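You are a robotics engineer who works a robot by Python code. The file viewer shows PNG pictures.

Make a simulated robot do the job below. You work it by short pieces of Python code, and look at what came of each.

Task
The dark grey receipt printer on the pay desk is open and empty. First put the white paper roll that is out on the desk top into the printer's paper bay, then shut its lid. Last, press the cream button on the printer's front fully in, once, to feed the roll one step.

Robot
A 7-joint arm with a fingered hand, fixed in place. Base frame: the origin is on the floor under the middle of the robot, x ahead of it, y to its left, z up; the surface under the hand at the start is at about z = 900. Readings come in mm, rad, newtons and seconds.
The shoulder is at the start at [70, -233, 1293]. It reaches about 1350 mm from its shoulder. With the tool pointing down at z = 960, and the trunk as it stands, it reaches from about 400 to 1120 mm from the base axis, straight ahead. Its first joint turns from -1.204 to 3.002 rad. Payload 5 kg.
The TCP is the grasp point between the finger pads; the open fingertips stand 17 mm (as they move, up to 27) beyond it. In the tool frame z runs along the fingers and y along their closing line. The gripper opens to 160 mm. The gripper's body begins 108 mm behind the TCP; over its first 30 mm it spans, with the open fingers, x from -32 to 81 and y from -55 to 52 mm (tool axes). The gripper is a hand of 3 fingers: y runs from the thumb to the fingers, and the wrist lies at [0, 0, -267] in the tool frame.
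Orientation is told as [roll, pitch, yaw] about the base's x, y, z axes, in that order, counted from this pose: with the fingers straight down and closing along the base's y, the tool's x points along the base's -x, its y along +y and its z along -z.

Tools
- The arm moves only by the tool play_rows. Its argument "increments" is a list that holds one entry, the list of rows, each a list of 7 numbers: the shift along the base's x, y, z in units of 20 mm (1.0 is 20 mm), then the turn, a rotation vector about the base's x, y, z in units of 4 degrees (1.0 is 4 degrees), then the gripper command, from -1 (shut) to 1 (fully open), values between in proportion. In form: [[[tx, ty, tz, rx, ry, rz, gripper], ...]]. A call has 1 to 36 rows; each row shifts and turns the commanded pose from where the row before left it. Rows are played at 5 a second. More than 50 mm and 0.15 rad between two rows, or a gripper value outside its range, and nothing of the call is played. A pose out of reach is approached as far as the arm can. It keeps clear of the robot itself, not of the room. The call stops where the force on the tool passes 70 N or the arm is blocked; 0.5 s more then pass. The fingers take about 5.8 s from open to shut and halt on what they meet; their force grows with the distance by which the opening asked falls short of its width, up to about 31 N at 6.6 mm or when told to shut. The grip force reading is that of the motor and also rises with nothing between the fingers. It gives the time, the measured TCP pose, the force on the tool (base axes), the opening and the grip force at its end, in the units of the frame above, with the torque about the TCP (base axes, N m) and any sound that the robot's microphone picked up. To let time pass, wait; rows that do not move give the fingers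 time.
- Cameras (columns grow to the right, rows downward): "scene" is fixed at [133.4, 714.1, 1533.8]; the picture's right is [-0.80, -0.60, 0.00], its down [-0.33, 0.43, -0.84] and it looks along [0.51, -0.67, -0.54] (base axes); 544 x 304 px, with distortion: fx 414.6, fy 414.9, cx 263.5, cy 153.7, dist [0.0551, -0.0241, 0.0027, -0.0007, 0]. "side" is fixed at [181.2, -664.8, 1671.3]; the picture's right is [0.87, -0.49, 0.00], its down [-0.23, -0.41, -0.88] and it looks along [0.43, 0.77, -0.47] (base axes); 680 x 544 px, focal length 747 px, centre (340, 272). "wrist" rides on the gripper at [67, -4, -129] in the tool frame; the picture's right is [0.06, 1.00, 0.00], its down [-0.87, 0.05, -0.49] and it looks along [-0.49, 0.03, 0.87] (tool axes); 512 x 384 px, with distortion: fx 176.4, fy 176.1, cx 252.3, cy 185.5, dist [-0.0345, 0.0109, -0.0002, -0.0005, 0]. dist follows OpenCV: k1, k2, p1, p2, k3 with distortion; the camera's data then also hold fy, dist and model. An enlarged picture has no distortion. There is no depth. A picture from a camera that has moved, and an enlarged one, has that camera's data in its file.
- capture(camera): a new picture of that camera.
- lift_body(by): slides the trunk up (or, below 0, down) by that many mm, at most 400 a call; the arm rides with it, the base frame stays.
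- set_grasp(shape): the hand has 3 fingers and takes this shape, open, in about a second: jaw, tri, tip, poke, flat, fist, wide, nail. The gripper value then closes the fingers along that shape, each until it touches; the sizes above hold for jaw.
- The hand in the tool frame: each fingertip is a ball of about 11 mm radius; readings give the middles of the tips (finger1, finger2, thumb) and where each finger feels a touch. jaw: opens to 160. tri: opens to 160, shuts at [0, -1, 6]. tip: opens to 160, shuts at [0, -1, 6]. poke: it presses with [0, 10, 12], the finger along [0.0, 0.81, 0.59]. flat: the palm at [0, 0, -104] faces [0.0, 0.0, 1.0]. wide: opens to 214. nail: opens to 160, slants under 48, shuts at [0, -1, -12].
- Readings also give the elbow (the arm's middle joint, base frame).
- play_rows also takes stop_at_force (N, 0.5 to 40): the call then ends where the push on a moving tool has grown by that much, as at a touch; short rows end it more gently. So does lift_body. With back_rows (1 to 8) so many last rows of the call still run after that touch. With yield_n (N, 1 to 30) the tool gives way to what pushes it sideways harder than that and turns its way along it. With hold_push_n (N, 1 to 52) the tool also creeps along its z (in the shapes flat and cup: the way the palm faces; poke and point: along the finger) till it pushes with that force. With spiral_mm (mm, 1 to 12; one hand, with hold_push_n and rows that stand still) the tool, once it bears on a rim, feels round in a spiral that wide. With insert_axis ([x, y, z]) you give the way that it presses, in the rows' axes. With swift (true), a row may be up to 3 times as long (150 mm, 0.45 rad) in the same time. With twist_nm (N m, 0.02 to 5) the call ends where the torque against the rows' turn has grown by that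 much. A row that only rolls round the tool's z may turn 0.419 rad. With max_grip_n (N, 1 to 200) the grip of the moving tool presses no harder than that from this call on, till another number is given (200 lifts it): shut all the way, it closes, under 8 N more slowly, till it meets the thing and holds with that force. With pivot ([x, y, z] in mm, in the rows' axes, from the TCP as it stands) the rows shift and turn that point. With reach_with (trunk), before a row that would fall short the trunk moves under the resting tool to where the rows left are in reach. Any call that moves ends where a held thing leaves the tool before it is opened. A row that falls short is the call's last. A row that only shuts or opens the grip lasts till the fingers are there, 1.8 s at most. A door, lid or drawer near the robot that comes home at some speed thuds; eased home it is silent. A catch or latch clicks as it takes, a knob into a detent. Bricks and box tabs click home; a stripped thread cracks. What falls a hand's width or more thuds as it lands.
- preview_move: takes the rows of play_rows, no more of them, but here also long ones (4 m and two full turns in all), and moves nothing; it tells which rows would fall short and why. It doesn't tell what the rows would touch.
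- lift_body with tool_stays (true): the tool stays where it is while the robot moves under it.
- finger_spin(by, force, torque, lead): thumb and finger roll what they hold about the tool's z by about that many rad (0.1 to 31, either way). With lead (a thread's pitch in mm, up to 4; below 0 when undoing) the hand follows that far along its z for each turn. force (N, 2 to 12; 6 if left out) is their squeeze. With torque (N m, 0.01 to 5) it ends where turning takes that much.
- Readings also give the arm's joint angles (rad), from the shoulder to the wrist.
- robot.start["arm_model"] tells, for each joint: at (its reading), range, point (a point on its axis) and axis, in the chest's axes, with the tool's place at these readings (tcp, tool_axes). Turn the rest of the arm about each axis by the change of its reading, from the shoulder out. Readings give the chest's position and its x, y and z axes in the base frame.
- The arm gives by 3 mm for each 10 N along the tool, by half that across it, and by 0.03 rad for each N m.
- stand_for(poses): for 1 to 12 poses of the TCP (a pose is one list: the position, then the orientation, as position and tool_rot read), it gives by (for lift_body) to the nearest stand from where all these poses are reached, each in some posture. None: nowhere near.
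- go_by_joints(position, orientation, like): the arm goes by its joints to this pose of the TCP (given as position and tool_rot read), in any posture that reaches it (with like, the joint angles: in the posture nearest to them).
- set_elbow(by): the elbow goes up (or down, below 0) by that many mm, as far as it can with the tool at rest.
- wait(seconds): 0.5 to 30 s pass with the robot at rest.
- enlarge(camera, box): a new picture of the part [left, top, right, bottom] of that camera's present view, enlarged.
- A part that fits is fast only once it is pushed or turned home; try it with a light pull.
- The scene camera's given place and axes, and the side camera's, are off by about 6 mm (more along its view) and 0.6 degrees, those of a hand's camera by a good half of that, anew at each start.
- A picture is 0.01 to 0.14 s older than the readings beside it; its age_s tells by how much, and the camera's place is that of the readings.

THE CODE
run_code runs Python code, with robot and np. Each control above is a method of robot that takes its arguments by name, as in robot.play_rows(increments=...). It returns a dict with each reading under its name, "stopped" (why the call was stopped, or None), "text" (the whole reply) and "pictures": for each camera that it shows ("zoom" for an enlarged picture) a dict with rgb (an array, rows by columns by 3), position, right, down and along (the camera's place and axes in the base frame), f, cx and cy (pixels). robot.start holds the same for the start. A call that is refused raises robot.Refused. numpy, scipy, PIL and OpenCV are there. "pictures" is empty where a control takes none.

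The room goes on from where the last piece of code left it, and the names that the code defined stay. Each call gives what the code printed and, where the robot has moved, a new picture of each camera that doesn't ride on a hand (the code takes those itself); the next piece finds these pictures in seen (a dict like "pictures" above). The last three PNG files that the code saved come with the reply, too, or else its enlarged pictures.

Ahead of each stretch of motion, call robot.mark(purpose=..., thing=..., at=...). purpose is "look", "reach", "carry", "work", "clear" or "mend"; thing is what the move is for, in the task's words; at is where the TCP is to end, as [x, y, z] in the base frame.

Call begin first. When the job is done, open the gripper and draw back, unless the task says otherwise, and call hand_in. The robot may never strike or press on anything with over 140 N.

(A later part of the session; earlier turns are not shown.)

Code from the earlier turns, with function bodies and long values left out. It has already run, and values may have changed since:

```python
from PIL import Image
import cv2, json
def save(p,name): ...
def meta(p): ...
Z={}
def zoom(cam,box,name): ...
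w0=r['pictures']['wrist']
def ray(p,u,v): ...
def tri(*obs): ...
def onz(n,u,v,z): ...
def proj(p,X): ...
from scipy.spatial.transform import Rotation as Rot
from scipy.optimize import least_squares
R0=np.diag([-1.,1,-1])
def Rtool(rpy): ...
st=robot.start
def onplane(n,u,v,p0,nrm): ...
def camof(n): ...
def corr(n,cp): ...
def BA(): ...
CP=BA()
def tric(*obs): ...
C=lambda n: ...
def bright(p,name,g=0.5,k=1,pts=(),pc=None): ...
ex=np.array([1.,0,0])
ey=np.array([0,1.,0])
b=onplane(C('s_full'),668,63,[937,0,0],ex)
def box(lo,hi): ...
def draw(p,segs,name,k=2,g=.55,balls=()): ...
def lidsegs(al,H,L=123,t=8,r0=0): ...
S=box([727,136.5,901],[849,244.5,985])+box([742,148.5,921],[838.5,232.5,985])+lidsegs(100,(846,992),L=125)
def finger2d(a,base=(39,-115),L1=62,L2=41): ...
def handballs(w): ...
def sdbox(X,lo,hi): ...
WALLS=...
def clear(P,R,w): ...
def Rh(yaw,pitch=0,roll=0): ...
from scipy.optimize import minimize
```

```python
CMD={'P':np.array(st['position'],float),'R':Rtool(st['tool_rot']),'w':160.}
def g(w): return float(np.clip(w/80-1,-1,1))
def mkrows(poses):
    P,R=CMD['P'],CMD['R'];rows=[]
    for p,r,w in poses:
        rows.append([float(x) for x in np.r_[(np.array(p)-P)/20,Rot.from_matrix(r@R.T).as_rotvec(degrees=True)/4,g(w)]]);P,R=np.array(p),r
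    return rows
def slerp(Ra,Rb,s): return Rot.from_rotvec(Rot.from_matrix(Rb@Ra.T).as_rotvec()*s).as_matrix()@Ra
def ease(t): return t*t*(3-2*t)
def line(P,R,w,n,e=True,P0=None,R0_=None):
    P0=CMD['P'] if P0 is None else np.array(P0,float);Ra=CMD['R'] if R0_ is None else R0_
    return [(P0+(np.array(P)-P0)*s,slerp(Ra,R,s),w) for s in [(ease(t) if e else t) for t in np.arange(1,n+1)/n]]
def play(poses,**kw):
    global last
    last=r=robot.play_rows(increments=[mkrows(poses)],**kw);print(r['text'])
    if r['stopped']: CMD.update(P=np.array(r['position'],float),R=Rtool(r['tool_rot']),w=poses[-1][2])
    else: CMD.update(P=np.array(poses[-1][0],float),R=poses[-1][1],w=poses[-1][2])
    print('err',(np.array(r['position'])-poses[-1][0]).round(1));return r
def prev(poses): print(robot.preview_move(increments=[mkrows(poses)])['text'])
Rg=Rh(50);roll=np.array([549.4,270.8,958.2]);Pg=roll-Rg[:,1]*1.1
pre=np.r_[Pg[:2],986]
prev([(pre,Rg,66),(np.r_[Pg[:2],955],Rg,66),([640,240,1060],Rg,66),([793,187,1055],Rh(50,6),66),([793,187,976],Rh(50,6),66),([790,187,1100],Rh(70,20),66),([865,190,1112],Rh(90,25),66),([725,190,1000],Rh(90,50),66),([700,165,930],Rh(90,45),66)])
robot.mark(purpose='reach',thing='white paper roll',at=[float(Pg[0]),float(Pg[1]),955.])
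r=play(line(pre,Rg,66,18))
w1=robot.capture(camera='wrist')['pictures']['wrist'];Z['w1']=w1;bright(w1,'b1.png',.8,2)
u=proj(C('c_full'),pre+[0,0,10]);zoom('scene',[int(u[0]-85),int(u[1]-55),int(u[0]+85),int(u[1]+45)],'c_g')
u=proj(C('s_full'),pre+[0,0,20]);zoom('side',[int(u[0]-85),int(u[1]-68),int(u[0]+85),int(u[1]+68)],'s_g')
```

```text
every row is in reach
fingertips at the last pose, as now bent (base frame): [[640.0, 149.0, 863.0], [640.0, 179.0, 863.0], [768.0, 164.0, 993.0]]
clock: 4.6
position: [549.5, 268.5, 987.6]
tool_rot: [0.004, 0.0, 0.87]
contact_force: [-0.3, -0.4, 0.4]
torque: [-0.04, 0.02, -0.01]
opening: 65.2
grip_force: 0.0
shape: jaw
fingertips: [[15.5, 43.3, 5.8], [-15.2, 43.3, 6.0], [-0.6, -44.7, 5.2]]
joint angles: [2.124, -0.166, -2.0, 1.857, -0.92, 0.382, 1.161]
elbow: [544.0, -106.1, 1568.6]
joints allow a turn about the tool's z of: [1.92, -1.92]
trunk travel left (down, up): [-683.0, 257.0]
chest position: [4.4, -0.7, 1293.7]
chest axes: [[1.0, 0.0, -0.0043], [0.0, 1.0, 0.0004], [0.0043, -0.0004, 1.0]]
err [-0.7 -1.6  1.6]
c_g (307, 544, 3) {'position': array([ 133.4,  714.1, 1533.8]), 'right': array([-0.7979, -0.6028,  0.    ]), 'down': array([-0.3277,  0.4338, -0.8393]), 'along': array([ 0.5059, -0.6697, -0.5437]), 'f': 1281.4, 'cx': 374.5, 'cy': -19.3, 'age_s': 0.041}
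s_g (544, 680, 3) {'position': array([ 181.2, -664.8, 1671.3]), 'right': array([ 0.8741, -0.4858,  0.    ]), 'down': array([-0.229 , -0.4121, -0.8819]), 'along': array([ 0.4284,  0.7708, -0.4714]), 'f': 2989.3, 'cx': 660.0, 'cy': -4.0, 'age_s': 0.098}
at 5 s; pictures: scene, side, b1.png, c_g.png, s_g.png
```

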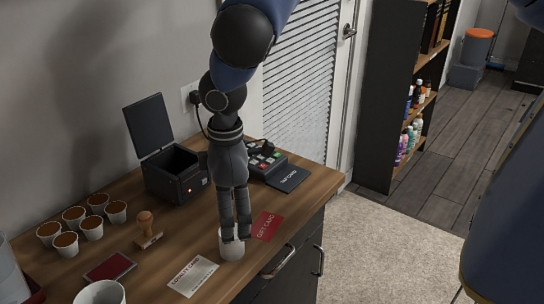

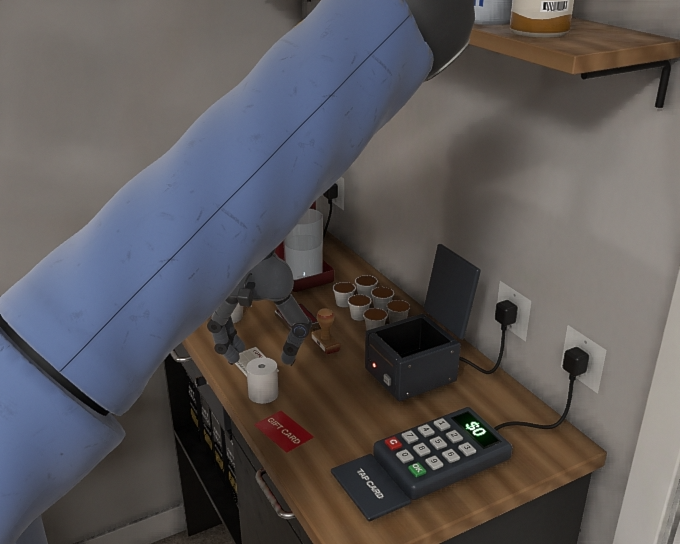

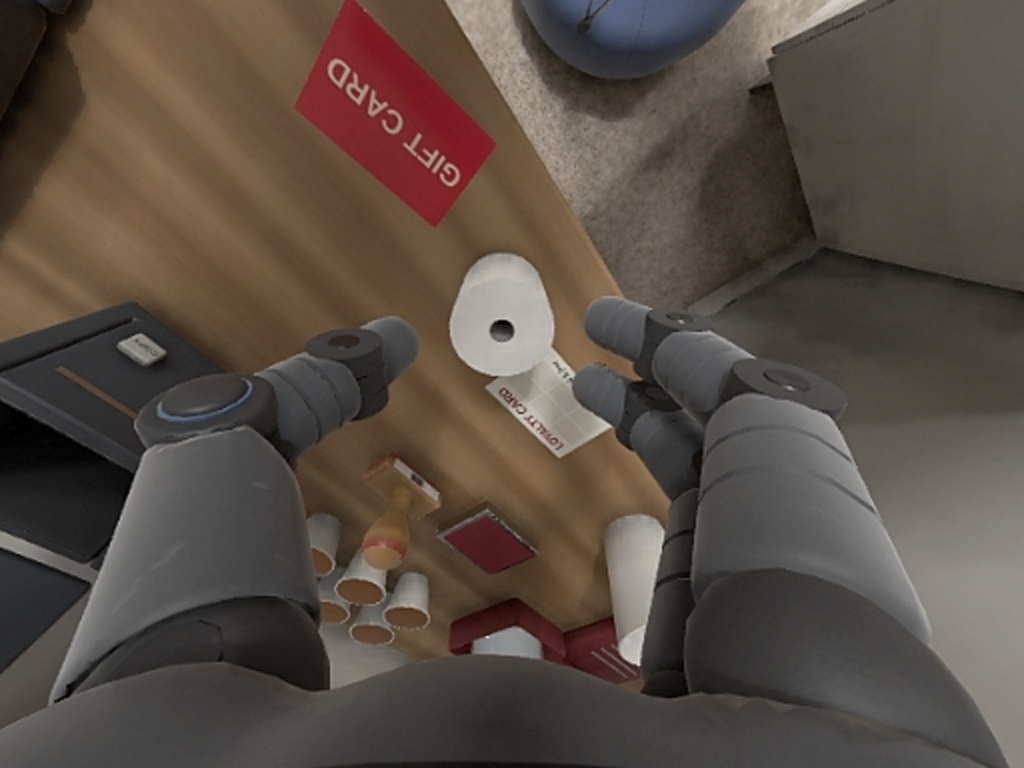

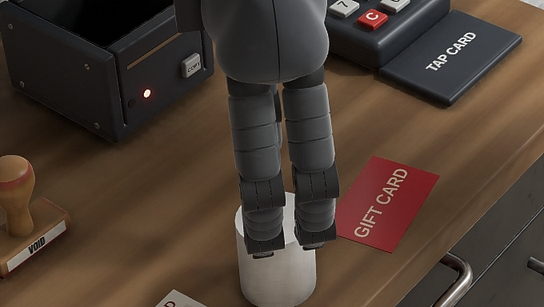

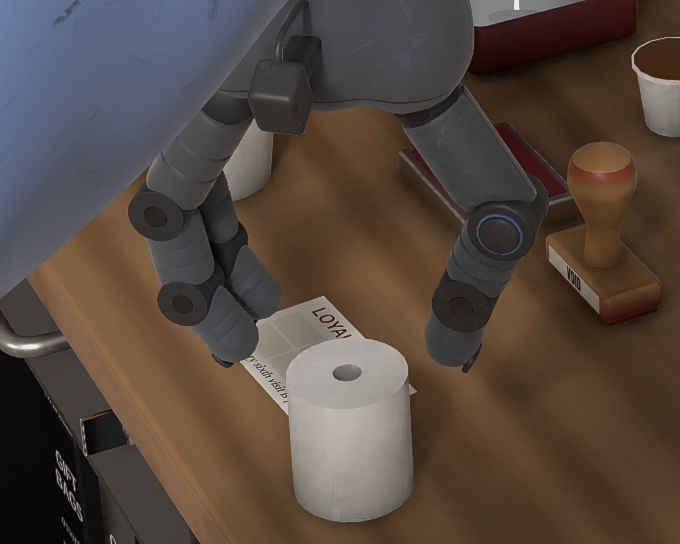

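```python
P=np.array(last['position']);Rt=Rtool(last['tool_rot'])
T=lambda X:(Rt.T@(np.array(X)-P)).round(1)
for nm,a,b in [('f mid',(155,216),(787/2,379/2)),('f dist',(182,303),(679/2,318/2)),('t dist',(460,308),(342/2,341/2)),('t mid',(499,233),(203/2,396/2)),('roll',(346.5,373),(502/2,330.5/2))]:
    X,e=tric(('s_g',*a),('w1',*b));print(nm,X,T(X),e)
for nm,u,v,x in [('f base',228,108,15),('t base',432,106,0)]:
    print(nm,T(onplane(C('s_g'),u,v,P+Rt[:,0]*x,Rt[:,0])))
tips=[P+Rt@np.array(t) for t in last['fingertips']]
zoom('side',[200,305,320,401],'s_g2')
draw(C('s_g2'),[],'b1.png',1.5,.6,[(t,11) for t in tips])
draw(C('w1'),[],'b2.png',2,.8,[(t,11) for t in tips]+[(roll,6),(np.array([724.2,164.9,936.6]),3)])
```

```text
f mid [ 481.8  291.9 1043.2] [ 25.8  67.1 -55.3] [0.2, 0.2]
f dist [ 488.3  287.6 1002.6] [ 24.9  59.2 -14.8] [0.4, 0.4]
t dist [ 581.4  225.5 1007.4] [ 12.3 -52.  -20. ] [0.7, 0.7]
t mid [ 593.   212.8 1045.7] [ 14.5 -68.9 -58.4] [0.2, 0.2]
roll [549.7 270.7 958.3] [-1.8  1.1 29.3] [0.6, 0.6]
f base [  15.    37.6 -101.9]
t base [   0.   -39.7 -103.2]
s_g2 (544, 680, 3) {'position': array([ 181.2, -664.8, 1671.3]), 'right': array([ 0.8741, -0.4858,  0.    ]), 'down': array([-0.229 , -0.4121, -0.8819]), 'along': array([ 0.4284,  0.7708, -0.4714]), 'f': 4234.8, 'cx': 793.3, 'cy': -187.0, 'age_s': 0.098}
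at 5 s; pictures: s_g2.png, b1.png, b2.png
```

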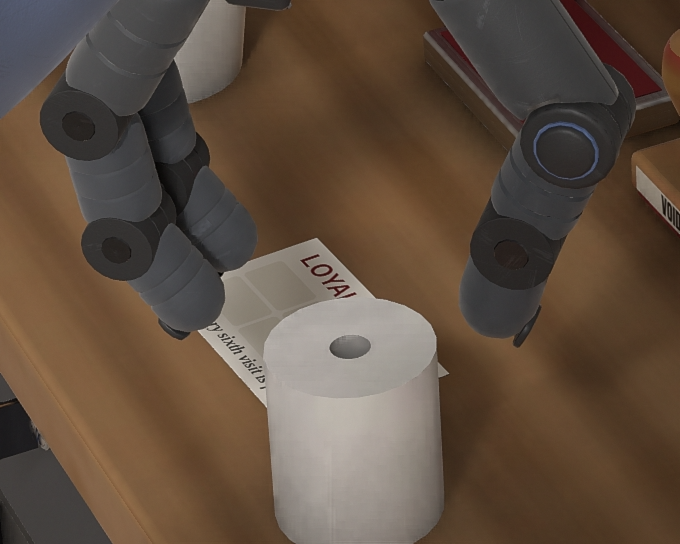

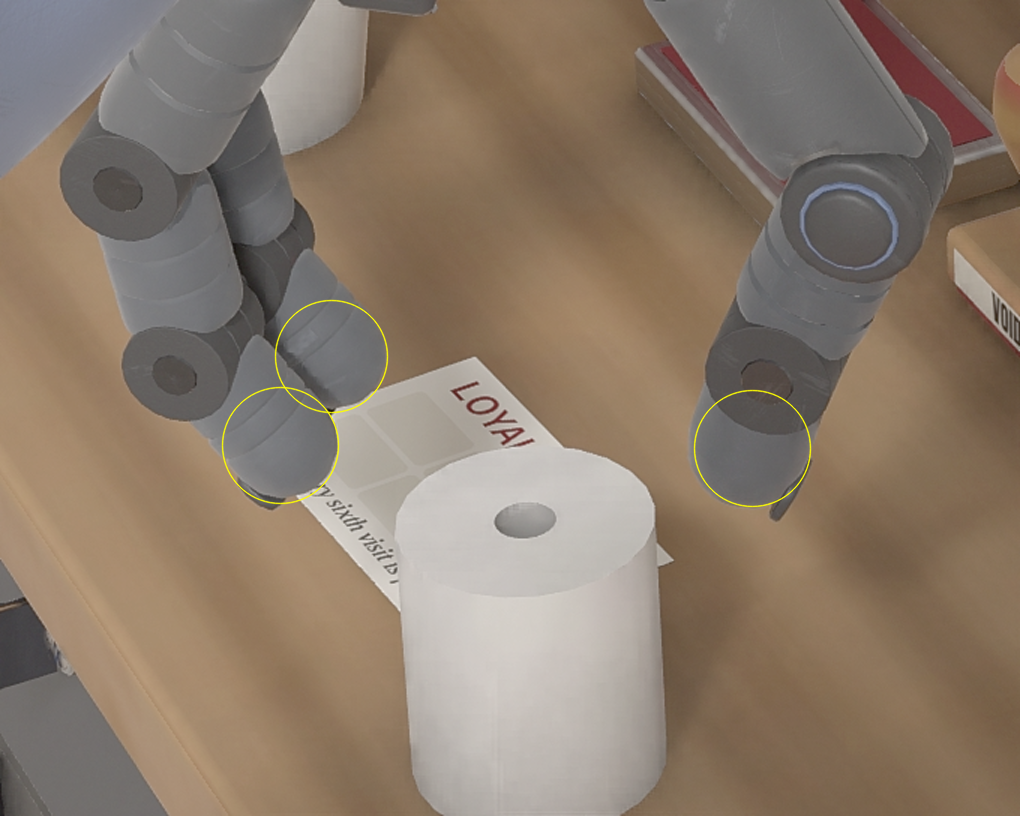

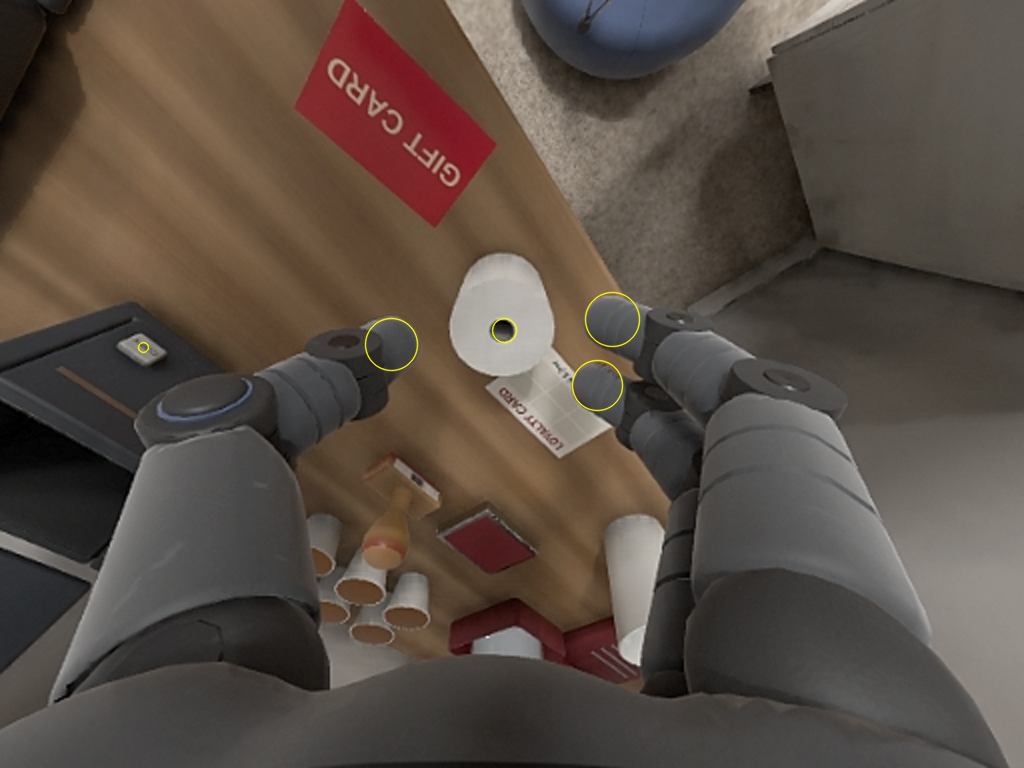

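```python
P0=np.array(st['position']);Rs=Rtool(st['tool_rot'])
for nm,n,u,v,x in [('f mid','c_hand2',176,109,26),('f dist','c_hand2',164,206,25),('t dist','c_hand2',434,50,12),('t mid','c_hand',342,130,14.5),('t mid','s_hand',296,318,14.5),('t dist','s_hand',323,423,12)]:
    X=onplane(C(n),u,v,P0+Rs[:,0]*x,Rs[:,0]);print(nm,(Rs.T@(X-P0)).round(1))
def chain(w,sg):
    k=(65-w)
    if sg>0: t=np.array([w/2+10.8,5.9]);a3=np.radians(37.5+.27*k);a2=np.radians(11+.27*k);b=np.array([35,-107.])
    else: t=np.array([w/2+12.2,5.2]);a3=np.radians(16+.27*k);a2=np.radians(23.7+.27*k);b=np.array([37,-107.])
    d=t+26.1*np.array([np.sin(a3),-np.cos(a3)]);m=d+41.5*np.array([np.sin(a2),-np.cos(a2)]);return t,d,m,b
from functools import lru_cache
@lru_cache(None)
def handballs(w):
    B=[]
    for x,sg in [(15.2,1),(-15.2,1),(0,-1)]:
        t,d,m,b=chain(w,sg);f=lambda q,dx=0:np.array([x+dx,sg*q[0],q[1]]);r=10.6 if sg>0 else 11.7
        for s in np.linspace(0,1,12): B.append((f(t+(d-t)*s),r))
        for s in np.linspace(0,1,8): B.append((f(d+(m-d)*s),r+.8))
        for s in np.linspace(0,1,8): B.append((f(m+(b-m)*s),r+2.2))
        for dx in(-4,4):B.append((f(m,dx),r+2))
    return np.array([b[0] for b in B]),np.array([b[1] for b in B])
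def rollpts(P,R,dep=5.5):
    an=np.linspace(0,2*np.pi,24,endpoint=False)
    return P+np.c_[25*np.cos(an),1+25*np.sin(an),np.full(24,5.6-dep+57.3)]@R.T
def Rh2(yaw,a,b): return Rot.from_euler('z',yaw,degrees=True).as_matrix()@R0@Rot.from_euler('xy',[a,b],degrees=True).as_matrix()
from scipy.optimize import differential_evolution
for mt in(0.01,6,12):
  for gap in(0,3,6,9):
    def pose(v):
        R=Rh(v[2],v[3]*np.cos(v[4]),v[3]*np.sin(v[4]));P=np.r_[v[:2],0];P[2]=921+gap-rollpts(P,R)[:,2].min();return P,R
    s=differential_evolution(lambda v:-clear(*pose(v),50).min(),[(775,810),(170,210),(0,90),(0,mt),(-3.2,3.2)],seed=1,maxiter=60,popsize=12,tol=1e-3,polish=False)
    P_,R_=pose(s.x);v=s.x
    print(mt,gap,P_.round(1),'yaw %.1f pitch %.1f roll %.1f'%(v[2],v[3]*np.cos(v[4]),v[3]*np.sin(v[4])),clear(P_,R_,50).round(1))
```

```text
f mid [ 26.   71.7 -57.6]
f dist [ 25.   85.4 -19. ]
t dist [ 12.  -86.4 -20.1]
t mid [ 14.5 -68.7 -58.9]
t mid [ 14.5 -71.1 -59. ]
t dist [ 12.  -85.9 -21. ]
0.01 0 [794.1 183.4 978.4] yaw 47.3 pitch -0.0 roll -0.0 [-4.8  1.2 -4.8 -4.8 -4.8]
0.01 3 [793.5 183.8 981.4] yaw 47.3 pitch 0.0 roll 0.0 [-3.7  2.6 -3.7 -3.7 -3.7]
0.01 6 [792.9 184.2 984.4] yaw 47.3 pitch 0.0 roll 0.0 [-2.6  4.  -2.6 -2.6 -2.6]
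0.01 9 [792.3 184.7 987.4] yaw 47.2 pitch -0.0 roll 0.0 [-1.4  5.3 -1.4 -1.4 -1.4]
6 0 [796.  184.9 980.7] yaw 47.9 pitch 3.6 roll 4.8 [-3.3  0.1 -3.3 -3.3 -3.3]
6 3 [795.5 185.  983.7] yaw 48.1 pitch 3.8 roll 4.6 [-2.1  1.2 -2.1 -2.1 -2.1]
6 6 [795.4 184.9 986.7] yaw 48.3 pitch 4.4 roll 4.1 [-0.9  2.  -0.9 -0.9 -0.9]
6 9 [795.1 185.  989.7] yaw 48.6 pitch 4.7 roll 3.7 [0.3 2.8 0.3 0.3 0.3]
12 0 [798.  185.9 982.3] yaw 48.9 pitch 7.2 roll 9.6 [-2.1 -1.6 -2.1 -2.1 -2.1]
12 3 [797.7 185.7 985.3] yaw 49.2 pitch 7.6 roll 9.2 [-0.9 -0.9 -0.9 -0.8 -0.8]
12 6 [796.8 185.8 988.3] yaw 49.3 pitch 7.4 roll 9.4 [0.4 0.5 0.3 0.3 0.4]
12 9 [796.1 185.8 991.3] yaw 49.5 pitch 7.5 roll 9.2 [1.6 1.6 1.6 1.6 1.6]
at 5 s; pictures: none, as the robot has not moved
```

```python
for mt in(0.01,8,15,22):
  for yr in[(0,90),(90,180),(-90,0),(-180,-90)]:
    def pose(v):
        R=Rh(v[2],v[3]*np.cos(v[4]),v[3]*np.sin(v[4]));P=np.r_[v[:2],0];P[2]=921+v[5]-rollpts(P,R,4.5)[:,2].min();return P,R
    def fall(v):
        P,R=pose(v);return (P+R@[0,1,1.1+28.65])[2]-921-28.65
    s=differential_evolution(lambda v:fall(v)+20*max(0,0.3-clear(*pose(v),49.5).min()),[(775,810),(170,210),yr,(0,mt),(-3.2,3.2),(0,25)],seed=1,maxiter=70,popsize=10,tol=1e-3,polish=False)
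    P_,R_=pose(s.x);v=s.x
    print(mt,P_.round(1),'yaw %.1f pitch %.1f roll %.1f gap %.1f fall %.1f'%(v[2],v[3]*np.cos(v[4]),v[3]*np.sin(v[4]),v[5],fall(v)),clear(P_,R_,49.5).round(1))
```

```text
0.01 [791.5 185.4 991.6] yaw 47.1 pitch -0.0 roll 0.0 gap 12.2 fall 12.2 [0.3 7.5 0.3 0.3 0.3]
0.01 [791.4 195.8 991.7] yaw 132.9 pitch -0.0 roll -0.0 gap 12.2 fall 12.3 [0.3 7.6 0.3 0.3 0.4]
0.01 [782.3 185.1 990.7] yaw -48.1 pitch 0.0 roll 0.0 gap 11.3 fall 11.3 [0.3 5.2 0.3 0.3 0.3]
0.01 [782.3 196.1 990.7] yaw -131.9 pitch 0.0 roll -0.0 gap 11.3 fall 11.3 [0.3 5.2 0.3 0.3 0.3]
8 [795.8 184.9 989.6] yaw 49.0 pitch 6.1 roll 4.7 gap 7.3 fall 10.4 [0.3 2.1 0.5 0.6 0.9]
8 [795.2 196.4 990.6] yaw 131.6 pitch 4.5 roll -2.8 gap 9.1 fall 11.3 [1.1 3.1 0.7 0.5 0.3]
8 [786.  186.5 987.8] yaw -51.1 pitch 4.6 roll 3.9 gap 6.2 fall 8.6 [0.3 2.3 1.4 0.8 0.4]
8 [787.8 194.9 985.7] yaw -128.2 pitch 7.0 roll -2.9 gap 3.7 fall 6.7 [0.4 0.4 0.5 0.8 0.7]
15 [796.2 185.7 991.1] yaw 49.9 pitch 7.7 roll 6.8 gap 8.2 fall 12.1 [0.9 1.5 2.1 1.2 1.7]
15 [797.2 197.  990.5] yaw 130.6 pitch 6.9 roll -4.4 gap 8.1 fall 11.4 [1.4 0.8 1.6 0.4 0.4]
15 [790.4 187.6 989.4] yaw -47.7 pitch 6.5 roll 7.7 gap 6.7 fall 10.6 [5.3 0.9 0.3 0.6 0.4]
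15 [789.6 192.2 988.2] yaw -131.8 pitch 6.1 roll -11.8 gap 4.9 fall 9.8 [3.2 1.3 0.3 0.6 0.4]
22 [794.5 185.5 989.9] yaw 48.5 pitch 4.4 roll 5.3 gap 7.9 fall 10.7 [0.6 3.4 0.7 0.6 0.3]
22 [789.7 177.3 987.1] yaw 144.9 pitch -5.9 roll -21.1 gap 3.0 fall 10.2 [5.  7.  0.4 0.8 0.8]
22 [786.9 202.  987.2] yaw -37.5 pitch 3.9 roll 21.4 gap 3.1 fall 10.3 [3.4 7.4 0.7 0.4 7.4]
22 [787.1 177.4 987.1] yaw -141.0 pitch 4.8 roll -21.4 gap 2.9 fall 10.2 [2.3 6.8 0.4 2.6 7.2]
at 5 s; pictures: none, as the robot has not moved
```

```python
CMD['P']=np.array(last['position'],float)
roll=np.array([549.6,270.7,958.2]);Pg=np.r_[(roll-Rg[:,1]*1.0)[:2],958.6]
robot.mark(purpose='reach',thing='white paper roll',at=Pg.tolist())
r=play(line(Pg,Rg,58,5)+[(Pg,Rg,0)]*2,max_grip_n=9)
Z['w2']=robot.capture(camera='wrist')['pictures']['wrist'];bright(Z['w2'],'b2.png',.8,2)
P=np.array(last['position']);Rt=Rtool(last['tool_rot']);tips=[P+Rt@np.array(t) for t in last['fingertips']]
zoom('side',[200,315,320,411],'s_g3');print(np.round(tips,1))
```

```text
clock: 7.3
position: [550.6, 269.9, 958.7]
tool_rot: [0.004, 0.002, 0.87]
contact_force: [-0.2, -0.5, -0.2]
mean force: [0.16, -0.37, -0.08]
torque: [-0.02, 0.02, 0.02]
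opening: 43.4
grip_force: 9.2
shape: jaw
fingertips: [[15.4, 32.1, 5.9], [-14.7, 32.6, 5.8], [-0.2, -32.2, 3.8]]
touch: [[10.0, 24.5, 5.4], [-12.0, 24.1, 5.4], [0.7, -23.0, 4.8]]
joint angles: [2.093, -0.183, -2.032, 1.848, -0.901, 0.349, 1.162]
elbow: [551.9, -98.0, 1554.3]
joints allow a turn about the tool's z of: [1.92, -1.745]
trunk travel left (down, up): [-683.0, 257.0]
chest position: [4.5, -0.7, 1293.8]
chest axes: [[1.0, 0.0, -0.0043], [0.0, 1.0, 0.0004], [0.0043, -0.0004, 1.0]]
err [ 0.2 -0.2  0.1]
s_g3 (544, 680, 3) {'position': array([ 181.2, -664.8, 1671.3]), 'right': array([ 0.8741, -0.4858,  0.    ]), 'down': array([-0.229 , -0.4121, -0.8819]), 'along': array([ 0.4284,  0.7708, -0.4714]), 'f': 4234.8, 'cx': 793.3, 'cy': -243.7, 'age_s': 0.068}
[[516.1 278.8 953. ]
 [535.1 302.2 953. ]
 [575.3 249.3 954.8]]
at 7 s; pictures: scene, side, b2.png, s_g3.png
```

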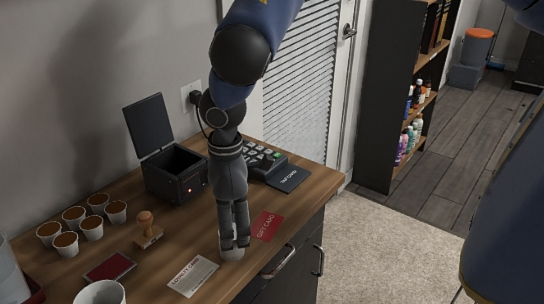

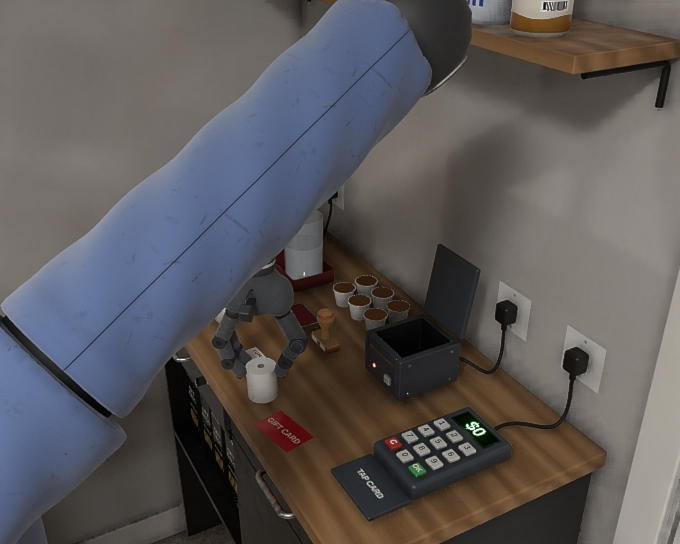

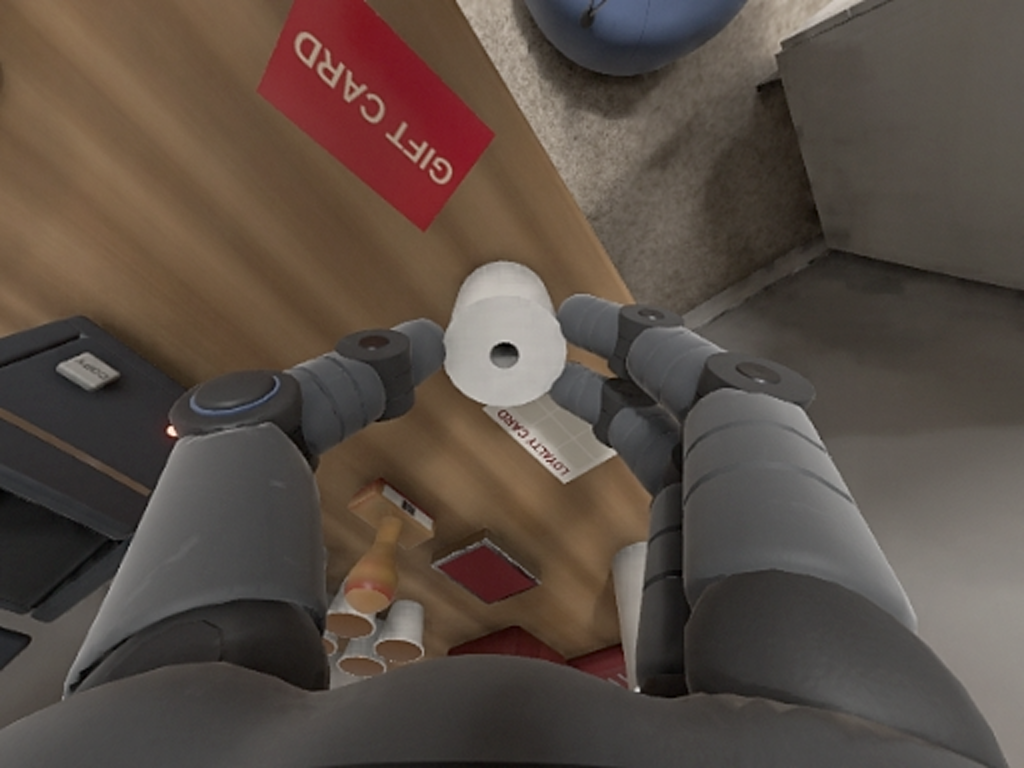

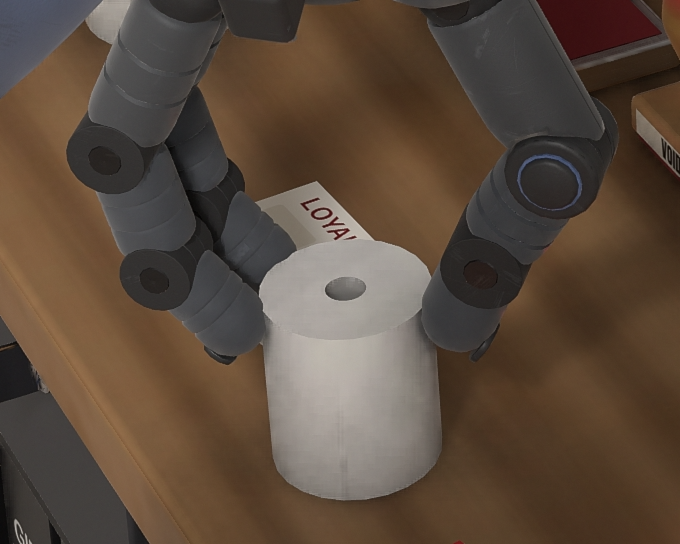

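```python
J={}
for nm,a,b in [('f mid',(102,160),(757/2,373/2)),('f dist',(153,281),(649/2,314/2)),('t dist',(480,273),(373/2,343/2)),('t mid',(549,182),(233/2,392/2)),('roll',(345,288),(504.5/2,354.5/2))]:
    X,e=tric(('s_g3',*a),('w2',*b));J[nm]=T(X);print(nm,X,T(X),e)
print(np.round(chain(43.4,1),1),np.round(chain(43.4,-1),1))
def chain(w,sg):
    s=(w-43.4)/(65.2-43.4)
    if sg>0: A=[[32.35,5.85],J['f dist'][1:],J['f mid'][1:],[35,-107]];B=[[43.3,5.9],[59.2,-14.8],[67.1,-55.3],[35,-107]]
    else: A=[[32.2,3.8],J['t dist'][1:]*[-1,1],J['t mid'][1:]*[-1,1],[37,-107]];B=[[44.7,5.2],[52,-20],[68.9,-58.4],[37,-107]]
    return tuple(np.array(A)*(1-s)+np.array(B)*s)
handballs.cache_clear()
for pitch,rl in[(0,0),(4,2),(6,3),(6,5),(8,4),(8,7)]:
  for z in(984,987,990):
    s=differential_evolution(lambda v:-clear(np.r_[v[:2],z],Rh(v[2],pitch,rl),48).min(),[(785,805),(178,195),(40,60)],seed=1,maxiter=60,popsize=10,tol=1e-3,polish=False)
    P_=np.r_[s.x[:2],z];R_=Rh(s.x[2],pitch,rl)
    print(pitch,rl,z,s.x.round(1),clear(P_,R_,48).round(1),'gap',(rollpts(P_,R_,5)[:,2].min()-921).round(1))
```

```text
f mid [ 486.1  291.9 1011.5] [ 24.9  63.7 -52.5] [0.0, 0.0]
f dist [495.6 284.2 971.4] [ 24.6  51.3 -12.4] [0.5, 0.5]
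t dist [574.9 233.9 979. ] [ 11.9 -41.7 -20.4] [0.7, 0.7]
t mid [ 589.8  217.7 1015. ] [ 14.7 -63.4 -56.5] [0.9, 0.9]
roll [548.7 272.  958.6] [-0.4  2.8  0.1] [0.3, 0.3]
[[  32.5    5.9]
 [  50.4  -13.1]
 [  62.4  -52.8]
 [  35.  -107. ]] [[  33.9    5.2]
 [  43.6  -19. ]
 [  64.1  -55.1]
 [  37.  -107. ]]
0 0 984 [793.5 183.3  46.7] [-2.   5.4 -2.  -2.  -2. ] gap 5.1
0 0 987 [792.8 183.9  46.7] [-0.8  6.9 -0.8 -0.8 -0.8] gap 8.1
0 0 990 [792.2 184.4  46.6] [0.4 8.3 0.4 0.4 0.4] gap 11.1
4 2 984 [796.8 183.2  47.7] [-1.6  2.4 -1.6 -1.6 -1.6] gap 3.3
4 2 987 [796.  183.7  47.8] [-0.3  3.8 -0.3 -0.3 -0.3] gap 6.3
4 2 990 [795.2 184.1  47.8] [1.  5.1 1.  1.  1. ] gap 9.3
6 3 984 [798.9 183.2  47.8] [-1.5  0.5 -1.5 -1.5 -1.5] gap 2.6
6 3 987 [797.7 183.5  48.3] [-0.1  2.1 -0.1 -0.1 -0.1] gap 5.6
6 3 990 [796.8 183.9  48.4] [1.2 3.3 1.2 1.2 1.2] gap 8.6
6 5 984 [798.3 183.9  47.9] [-1.2  1.  -1.2 -1.2 -1.2] gap 2.2
6 5 987 [797.3 184.2  48.1] [0.1 2.4 0.1 0.1 0.1] gap 5.2
6 5 990 [796.5 184.5  48.2] [1.4 3.7 1.4 1.4 1.4] gap 8.2
8 4 984 [800.9 183.1  48.1] [-1.4 -1.4 -1.4 -1.4 -1.4] gap 1.9
8 4 987 [799.8 183.4  48.5] [-0. -0. -0. -0. -0.] gap 4.9
8 4 990 [798.6 183.8  49. ] [1.4 1.5 1.4 1.4 1.4] gap 7.9
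8 7 984 [800.2 184.2  48. ] [-1.  -0.8 -1.  -1.  -1. ] gap 1.5
8 7 987 [798.8 184.4  48.6] [0.4 0.7 0.4 0.4 0.4] gap 4.5
8 7 990 [797.9 184.6  48.8] [1.7 2.  1.7 1.7 1.7] gap 7.5
at 7 s; pictures: none, as the robot has not moved
```

```python
AM=st['arm_model']
def fk(q,rd=None):
    rd=rd or last;Cp=np.array(rd['chest position']);Ca=np.array(rd['chest axes']).T
    R=np.eye(3);t=np.zeros(3);pts=[]
    for i in range(7):
        p=np.array(AM['point'][i]);a=np.array(AM['axis'][i]);pts.append(Cp+Ca@(R@p+t))
        Ri=Rot.from_rotvec(a/np.linalg.norm(a)*(q[i]-AM['at'][i])).as_matrix();t=t+R@(p-Ri@p);R=R@Ri
    return np.array(pts),Cp+Ca@(R@AM['tcp']+t),Ca@R@np.array(AM['tool_axes']).T
def ik(P,R,q0):
    def f(q):
        _,p,r=fk(q);return np.r_[p-P,300*Rot.from_matrix(r@R.T).as_rotvec(),3*(q-q0)]
    return least_squares(f,q0).x
q=np.array(last['joint angles']);print(fk(q)[0][3:].round(0),fk(q)[1].round(1))
def shelfd(pts):
    X=np.vstack([np.linspace(pts[i],pts[i+1],20) for i in(3,4)]);d=sdbox(X,[788,-100,1478],[941,800,1505]);return d.min().round(0),X[d.argmin()].round(0)
Rp=Rh(48.2,6,5)
for P_,R_ in[([700,215,1062],Rp),([785,186,1058],Rp),([797,184,988],Rp),([790,187,1060],Rh(60,15)),([830,190,1135],Rh(90,35)),([865,190,1135],Rh(90,35)),([860,190,1105],Rh(90,30)),([860,190,1105],Rh(90,25)),([725,190,1000],Rh(90,50)),([700,165,930],Rh(90,45))]:
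    q=ik(np.array(P_,float),R_,q);pts=fk(q)[0];print(P_,q.round(2),pts[3].round(0),pts[4].round(0),shelfd(pts))
```

```text
[[ 551.  -99. 1552.]
 [ 517.  255. 1318.]
 [ 546.  269. 1229.]
 [ 546.  270. 1174.]] [546.3 269.8 962.5]
[700, 215, 1062] [ 2.19 -0.02 -2.09  1.74 -0.87  0.4   0.96] [ 538. -191. 1603.] [ 627.  176. 1408.] (np.float64(175.0), array([ 634.,  179., 1395.]))
[785, 186, 1058] [ 2.16 -0.01 -2.18  1.58 -0.86  0.47  0.81] [ 549. -197. 1587.] [ 706.  153. 1401.] (np.float64(113.0), array([ 706.,  153., 1401.]))
[797, 184, 988] [ 2.07 -0.03 -2.22  1.56 -0.82  0.4   0.8 ] [ 572. -187. 1543.] [ 724.  151. 1334.] (np.float64(137.0), array([ 676.,   44., 1400.]))
[790, 187, 1060] [ 2.22 -0.09 -2.23  1.64 -0.86  0.35  0.67] [ 525. -154. 1614.] [ 667.  182. 1395.] (np.float64(146.0), array([ 667.,  182., 1395.]))
[830, 190, 1135] [ 2.39 -0.16 -2.31  1.73 -0.78  0.09  0.28] [ 462. -117. 1680.] [ 616.  187. 1425.] (np.float64(165.0), array([ 661.,  189., 1372.]))
[865, 190, 1135] [ 2.36 -0.17 -2.34  1.66 -0.76  0.12  0.23] [ 474. -115. 1667.] [ 650.  187. 1424.] (np.float64(139.0), array([ 682.,  189., 1387.]))
[860, 190, 1105] [ 2.32 -0.16 -2.34  1.63 -0.75  0.18  0.21] [ 490. -117. 1650.] [ 666.  186. 1408.] (np.float64(139.0), array([ 682.,  187., 1389.]))
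[860, 190, 1105] [ 2.31 -0.15 -2.34  1.58 -0.75  0.29  0.16] [ 495. -121. 1644.] [ 685.  185. 1417.] (np.float64(118.0), array([ 701.,  187., 1399.]))
[725, 190, 1000] [ 2.32 -0.39 -2.35  2.01 -0.93 -0.4   0.75] [ 461.    7. 1619.] [ 471.  215. 1248.] (np.float64(323.0), array([ 465.,   94., 1463.]))
[700, 165, 930] [ 2.22 -0.39 -2.4   2.04 -0.9  -0.43  0.76] [ 491.    4. 1581.] [ 471.  192. 1199.] (np.float64(301.0), array([ 488.,   34., 1521.]))
at 7 s; pictures: none, as the robot has not moved
```

```python
from scipy.interpolate import PchipInterpolator
Pp=np.array([797.,184.5,988.])
A=CMD['P'].copy();Ra=CMD['R'];B=np.array([794.5,185,1008.]);n=28
cl=lambda x:np.clip(x,0,1)
poses=[]
for i in range(1,n+1):
    t=i/n;s=ease(cl((t-.12)/.68))
    z=A[2]+(1064-A[2])*ease(cl(t/.42))-(1064-B[2])*ease(cl((t-.68)/.32))
    poses.append((np.r_[A[:2]+(B[:2]-A[:2])*s,z],slerp(Ra,Rp,s),0))
for p,R_,w in poses[8:]:
    print(p.round(0),clear(p,R_,44).min().round(1),min(sdbox(rollpts(p,R_,5),*b).min() for b in WALLS).round(1))
assert all(min(sdbox(rollpts(p,R_,5),*b).min() for b in WALLS)>10 and clear(p,R_,44).min()>4 for p,R_,w in poses)
robot.mark(purpose='carry',thing='white paper roll',at=Pp.tolist())
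r=play(poses)
def look(tag,sbox=None,cbox=None):
    global P,Rt,tips
    P=np.array(last['position']);Rt=Rtool(last['tool_rot']);tips=[P+Rt@np.array(t) for t in last['fingertips']]
    Z['w'+tag]=robot.capture(camera='wrist')['pictures']['wrist'];bright(Z['w'+tag],'b1.png',.6,2)
    if sbox: Z['s'+tag]=robot.enlarge(camera='side',box=sbox)['pictures']['zoom'];bright(Z['s'+tag],'b2.png',.6,1.5)
    if cbox: Z['c'+tag]=robot.enlarge(camera='scene',box=cbox)['pictures']['zoom'];bright(Z['c'+tag],'b3.png',.6,2)
look('3',[345,260,495,380],[115,105,235,195])
```

```text
[ 602.  252. 1049.] 107.1 102.3
[ 619.  246. 1058.] 98.1 86.1
[ 637.  240. 1063.] 88.5 69.2
[ 656.  233. 1064.] 78.1 51.8
[ 675.  227. 1064.] 69.4 35.3
[ 694.  220. 1064.] 64.6 23.9
[ 713.  214. 1064.] 63.9 21.1
[ 730.  207. 1064.] 64.7 19.4
[ 747.  202. 1064.] 62.2 18.7
[ 761.  197. 1064.] 48.4 18.7
[ 774.  192. 1064.] 36.5 22.2
[ 784.  189. 1062.] 26.7 25.8
[ 791.  186. 1057.] 19.3 22.7
[ 794.  185. 1050.] 14.7 17.0
[ 794.  185. 1041.] 12.8 13.4
[ 794.  185. 1032.] 11.2 13.4
[ 794.  185. 1023.] 9.7 13.4
[ 794.  185. 1015.] 8.4 13.4
[ 794.  185. 1010.] 7.5 13.4
[ 794.  185. 1008.] 7.1 13.4
clock: 13.5
position: [794.2, 186.1, 1007.7]
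tool_rot: [-0.017, -0.132, 0.837]
contact_force: [0.2, 0.5, 0.0]
torque: [-0.01, 0.03, 0.02]
opening: 43.1
grip_force: 9.1
shape: jaw
fingertips: [[15.4, 32.1, 5.9], [-14.7, 32.6, 5.8], [-0.2, -32.2, 3.8]]
touch: [[10.4, 24.8, 5.3], [-12.4, 24.8, 6.5], [1.1, -22.4, 4.8]]
joint angles: [2.096, -0.016, -2.187, 1.578, -0.85, 0.41, 0.801]
elbow: [565.2, -190.9, 1556.2]
joints allow a turn about the tool's z of: [2.443, -4.014]
trunk travel left (down, up): [-683.0, 257.0]
chest position: [6.6, -1.0, 1292.2]
chest axes: [[1.0, 0.0, -0.005], [0.0, 1.0, 0.0011], [0.005, -0.0011, 1.0]]
err [-0.3  1.1 -0.3]
at 14 s; pictures: scene, side, b1.png, b2.png, b3.png
```

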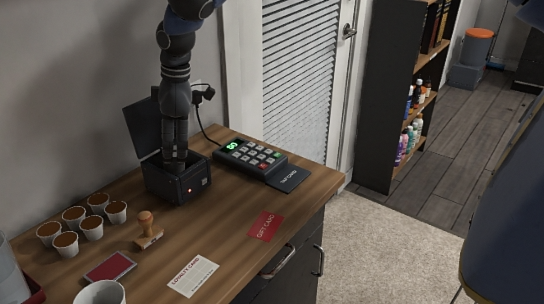

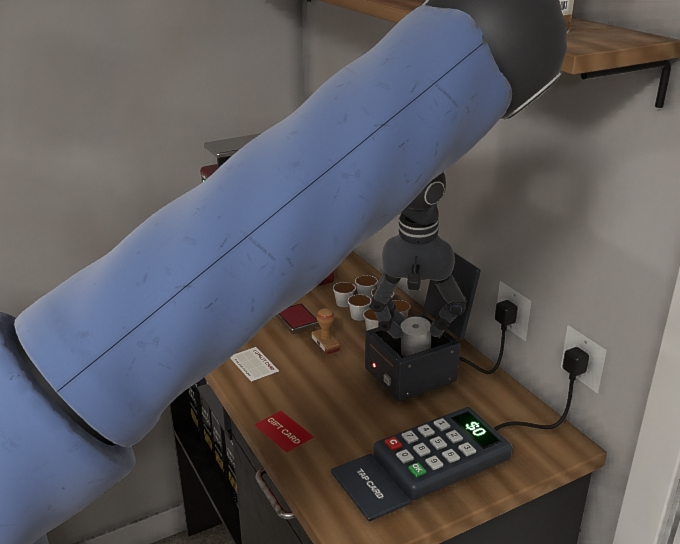

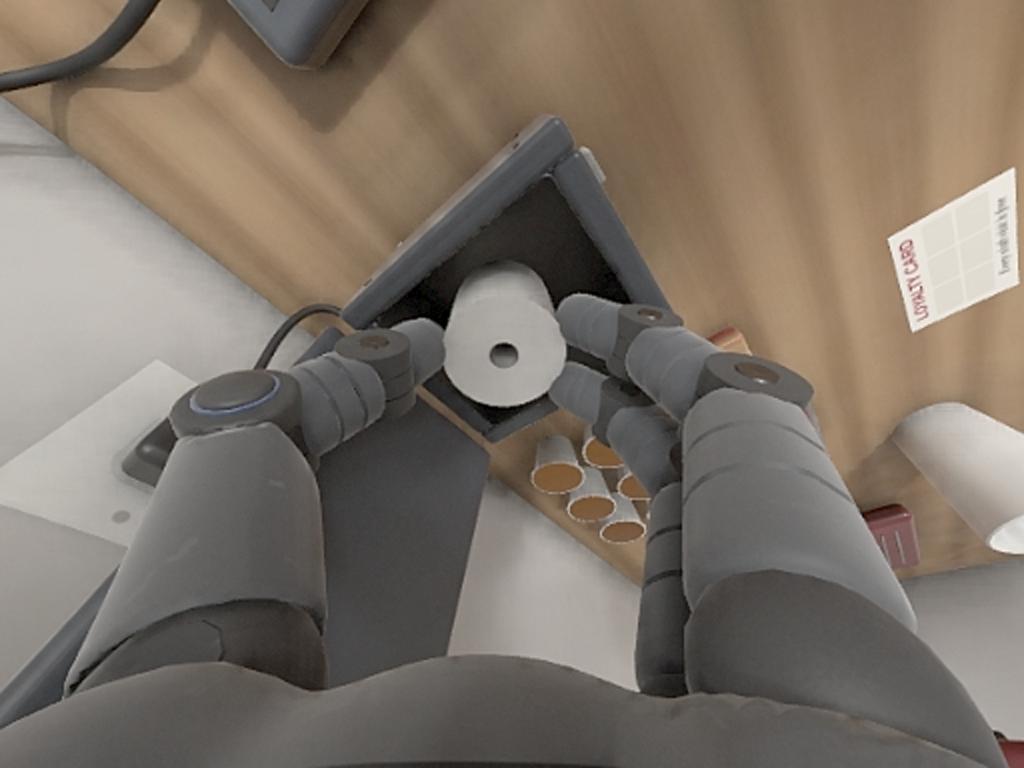

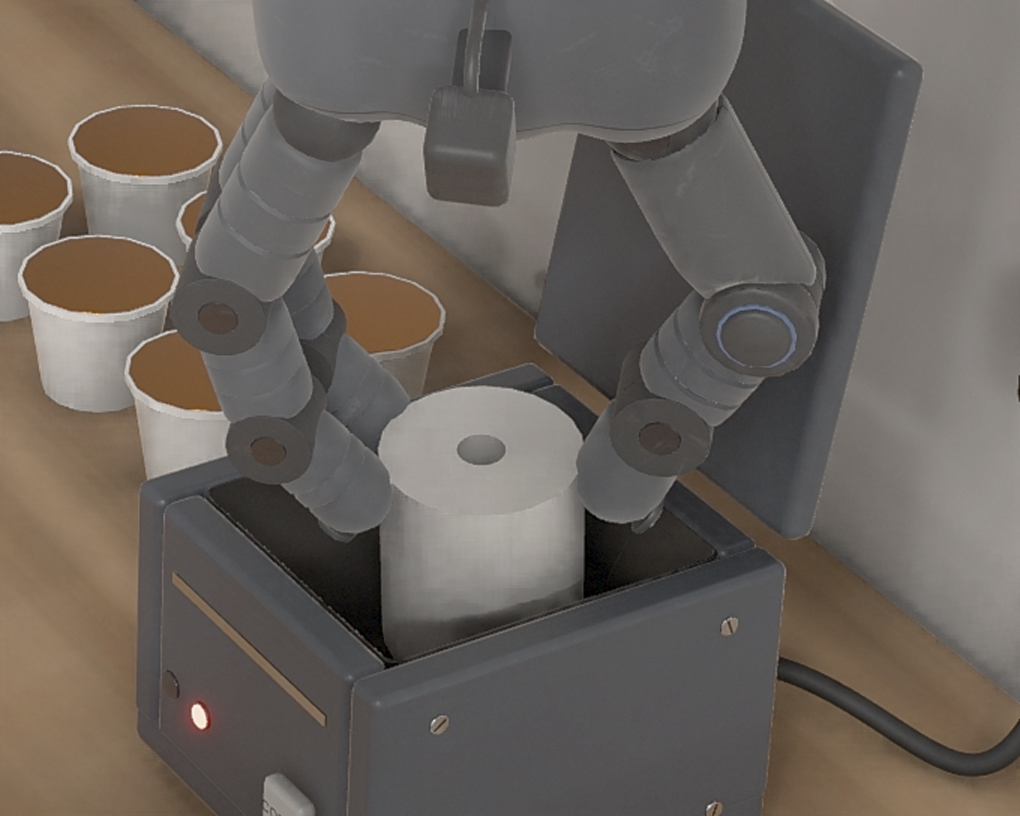

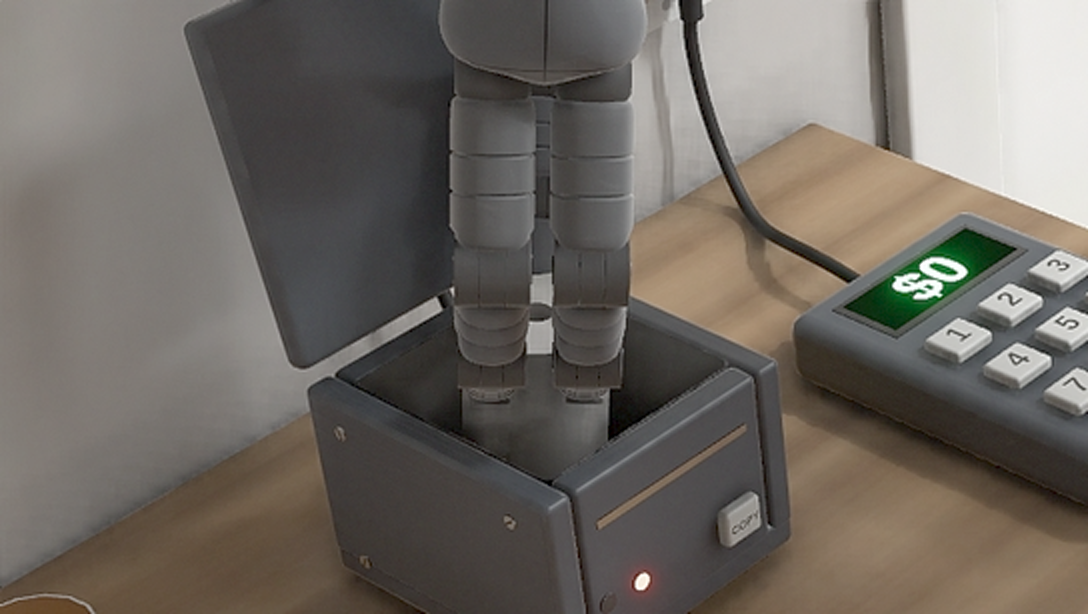

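```python
S=box([742.5,148.2,984.9],[838,233,985])+lidsegs(100,(846.5,992),L=127)
Z['w3z']=robot.enlarge(camera='wrist',box=[155,50,365,240])['pictures']['zoom']
draw(C('w3z'),S,'b1.png',2,.5,[(t,11) for t in tips])
draw(C('s3'),S,'b2.png',1.5,.6,[(t,11) for t in tips])
X,e=tric(('s3',481/1.5,449.5/1.5),('c3',540/2,311/2));print(X,e,T(X))
```

```text
[ 792.   186.1 1008. ] [0.2, 0.2] [ 1.4  1.6 -0.5]
at 14 s; pictures: b1.png, b2.png
```

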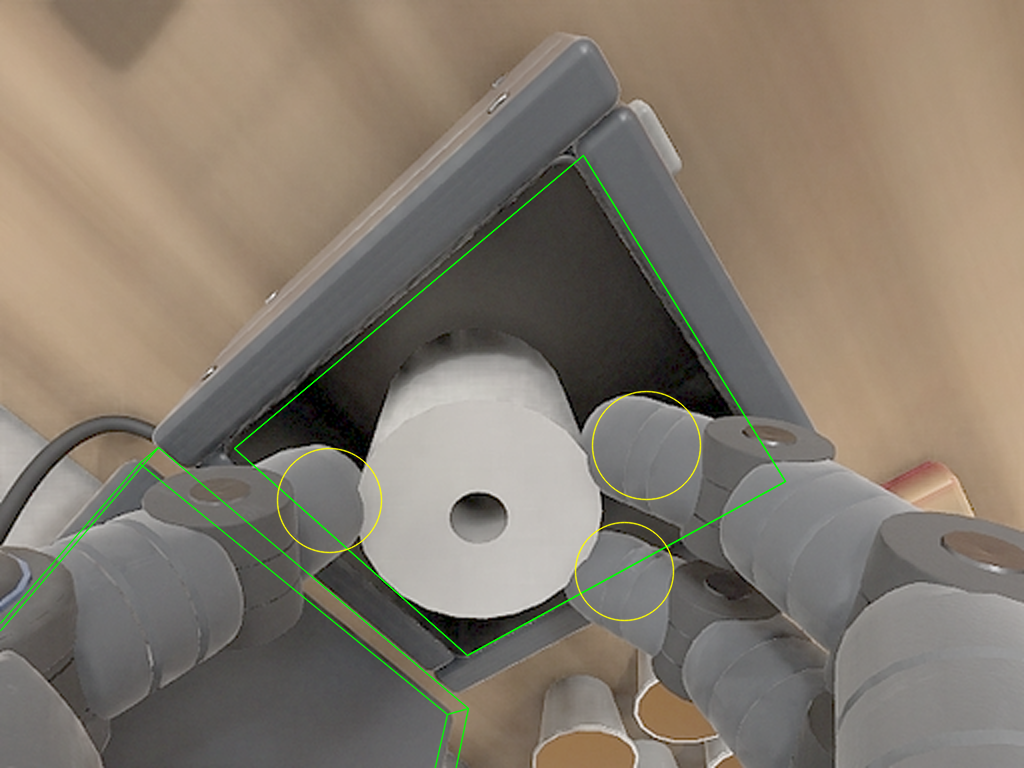

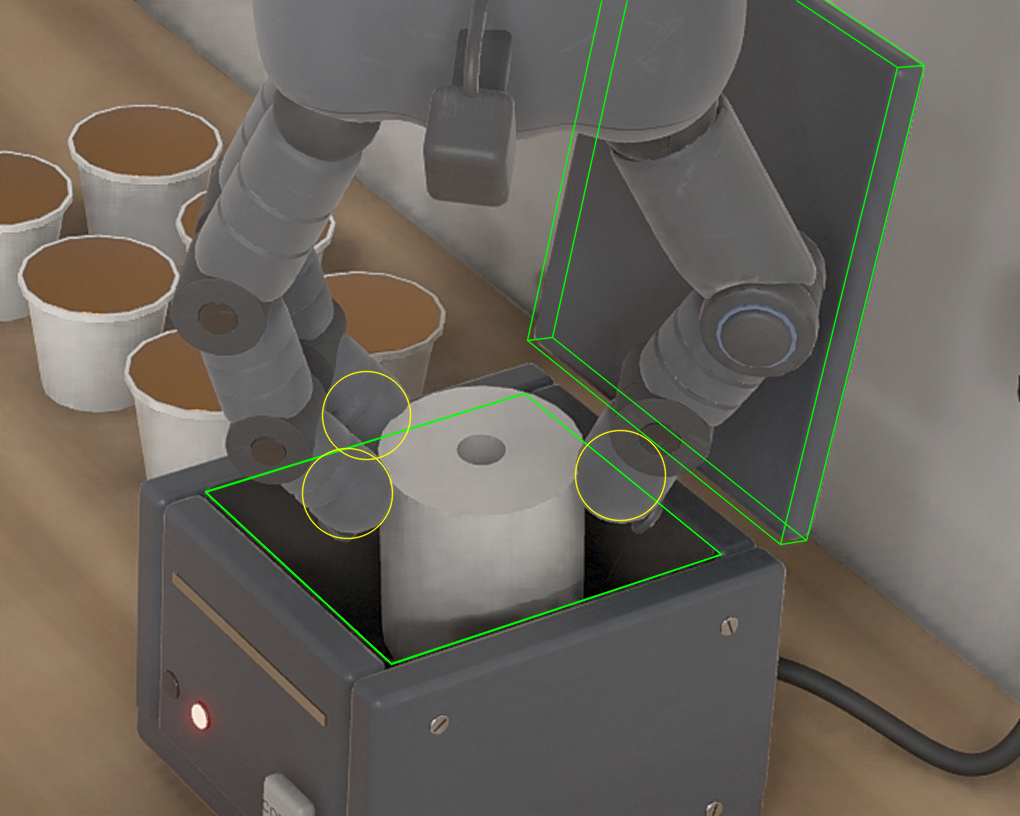

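```python
Pp=np.array([798.2,184.0,985.])
robot.mark(purpose='carry',thing='white paper roll',at=Pp.tolist())
A=CMD['P'].copy()
r=play([(A+(Pp-A)*s,Rp,0) for s in(.15,.35,.55,.7,.8,.88,.95,1)],stop_at_force=2.5)
look('4',[345,260,495,380],[115,105,235,195])
print(clear(P,Rt,43.4).round(1),clear(P,Rt,48).round(1))
```

```text
clock: 15.6
position: [798.4, 183.8, 985.9]
tool_rot: [-0.017, -0.132, 0.837]
contact_force: [0.3, 0.2, -0.5]
torque: [-0.04, 0.01, 0.01]
opening: 41.6
grip_force: 9.0
shape: jaw
fingertips: [[15.1, 30.5, 6.2], [-15.0, 31.1, 5.7], [-0.3, -33.4, 5.2]]
touch: [[9.8, 24.2, 5.8], [-11.7, 24.1, 6.2], [1.1, -23.1, 4.9]]
joint angles: [2.072, -0.023, -2.206, 1.571, -0.831, 0.389, 0.799]
elbow: [572.6, -190.0, 1545.4]
joints allow a turn about the tool's z of: [2.443, -4.014]
trunk travel left (down, up): [-683.0, 257.0]
chest position: [6.7, -1.1, 1292.7]
chest axes: [[1.0, 0.0, -0.0051], [0.0, 1.0, 0.0012], [0.0051, -0.0012, 1.0]]
err [ 0.2 -0.2  0.9]
[ 0.8  3.   1.   0.9 -0.7] [ 0.4  1.  -0.6 -0.  -1.4]
at 16 s; pictures: scene, side, b1.png, b2.png, b3.png
```

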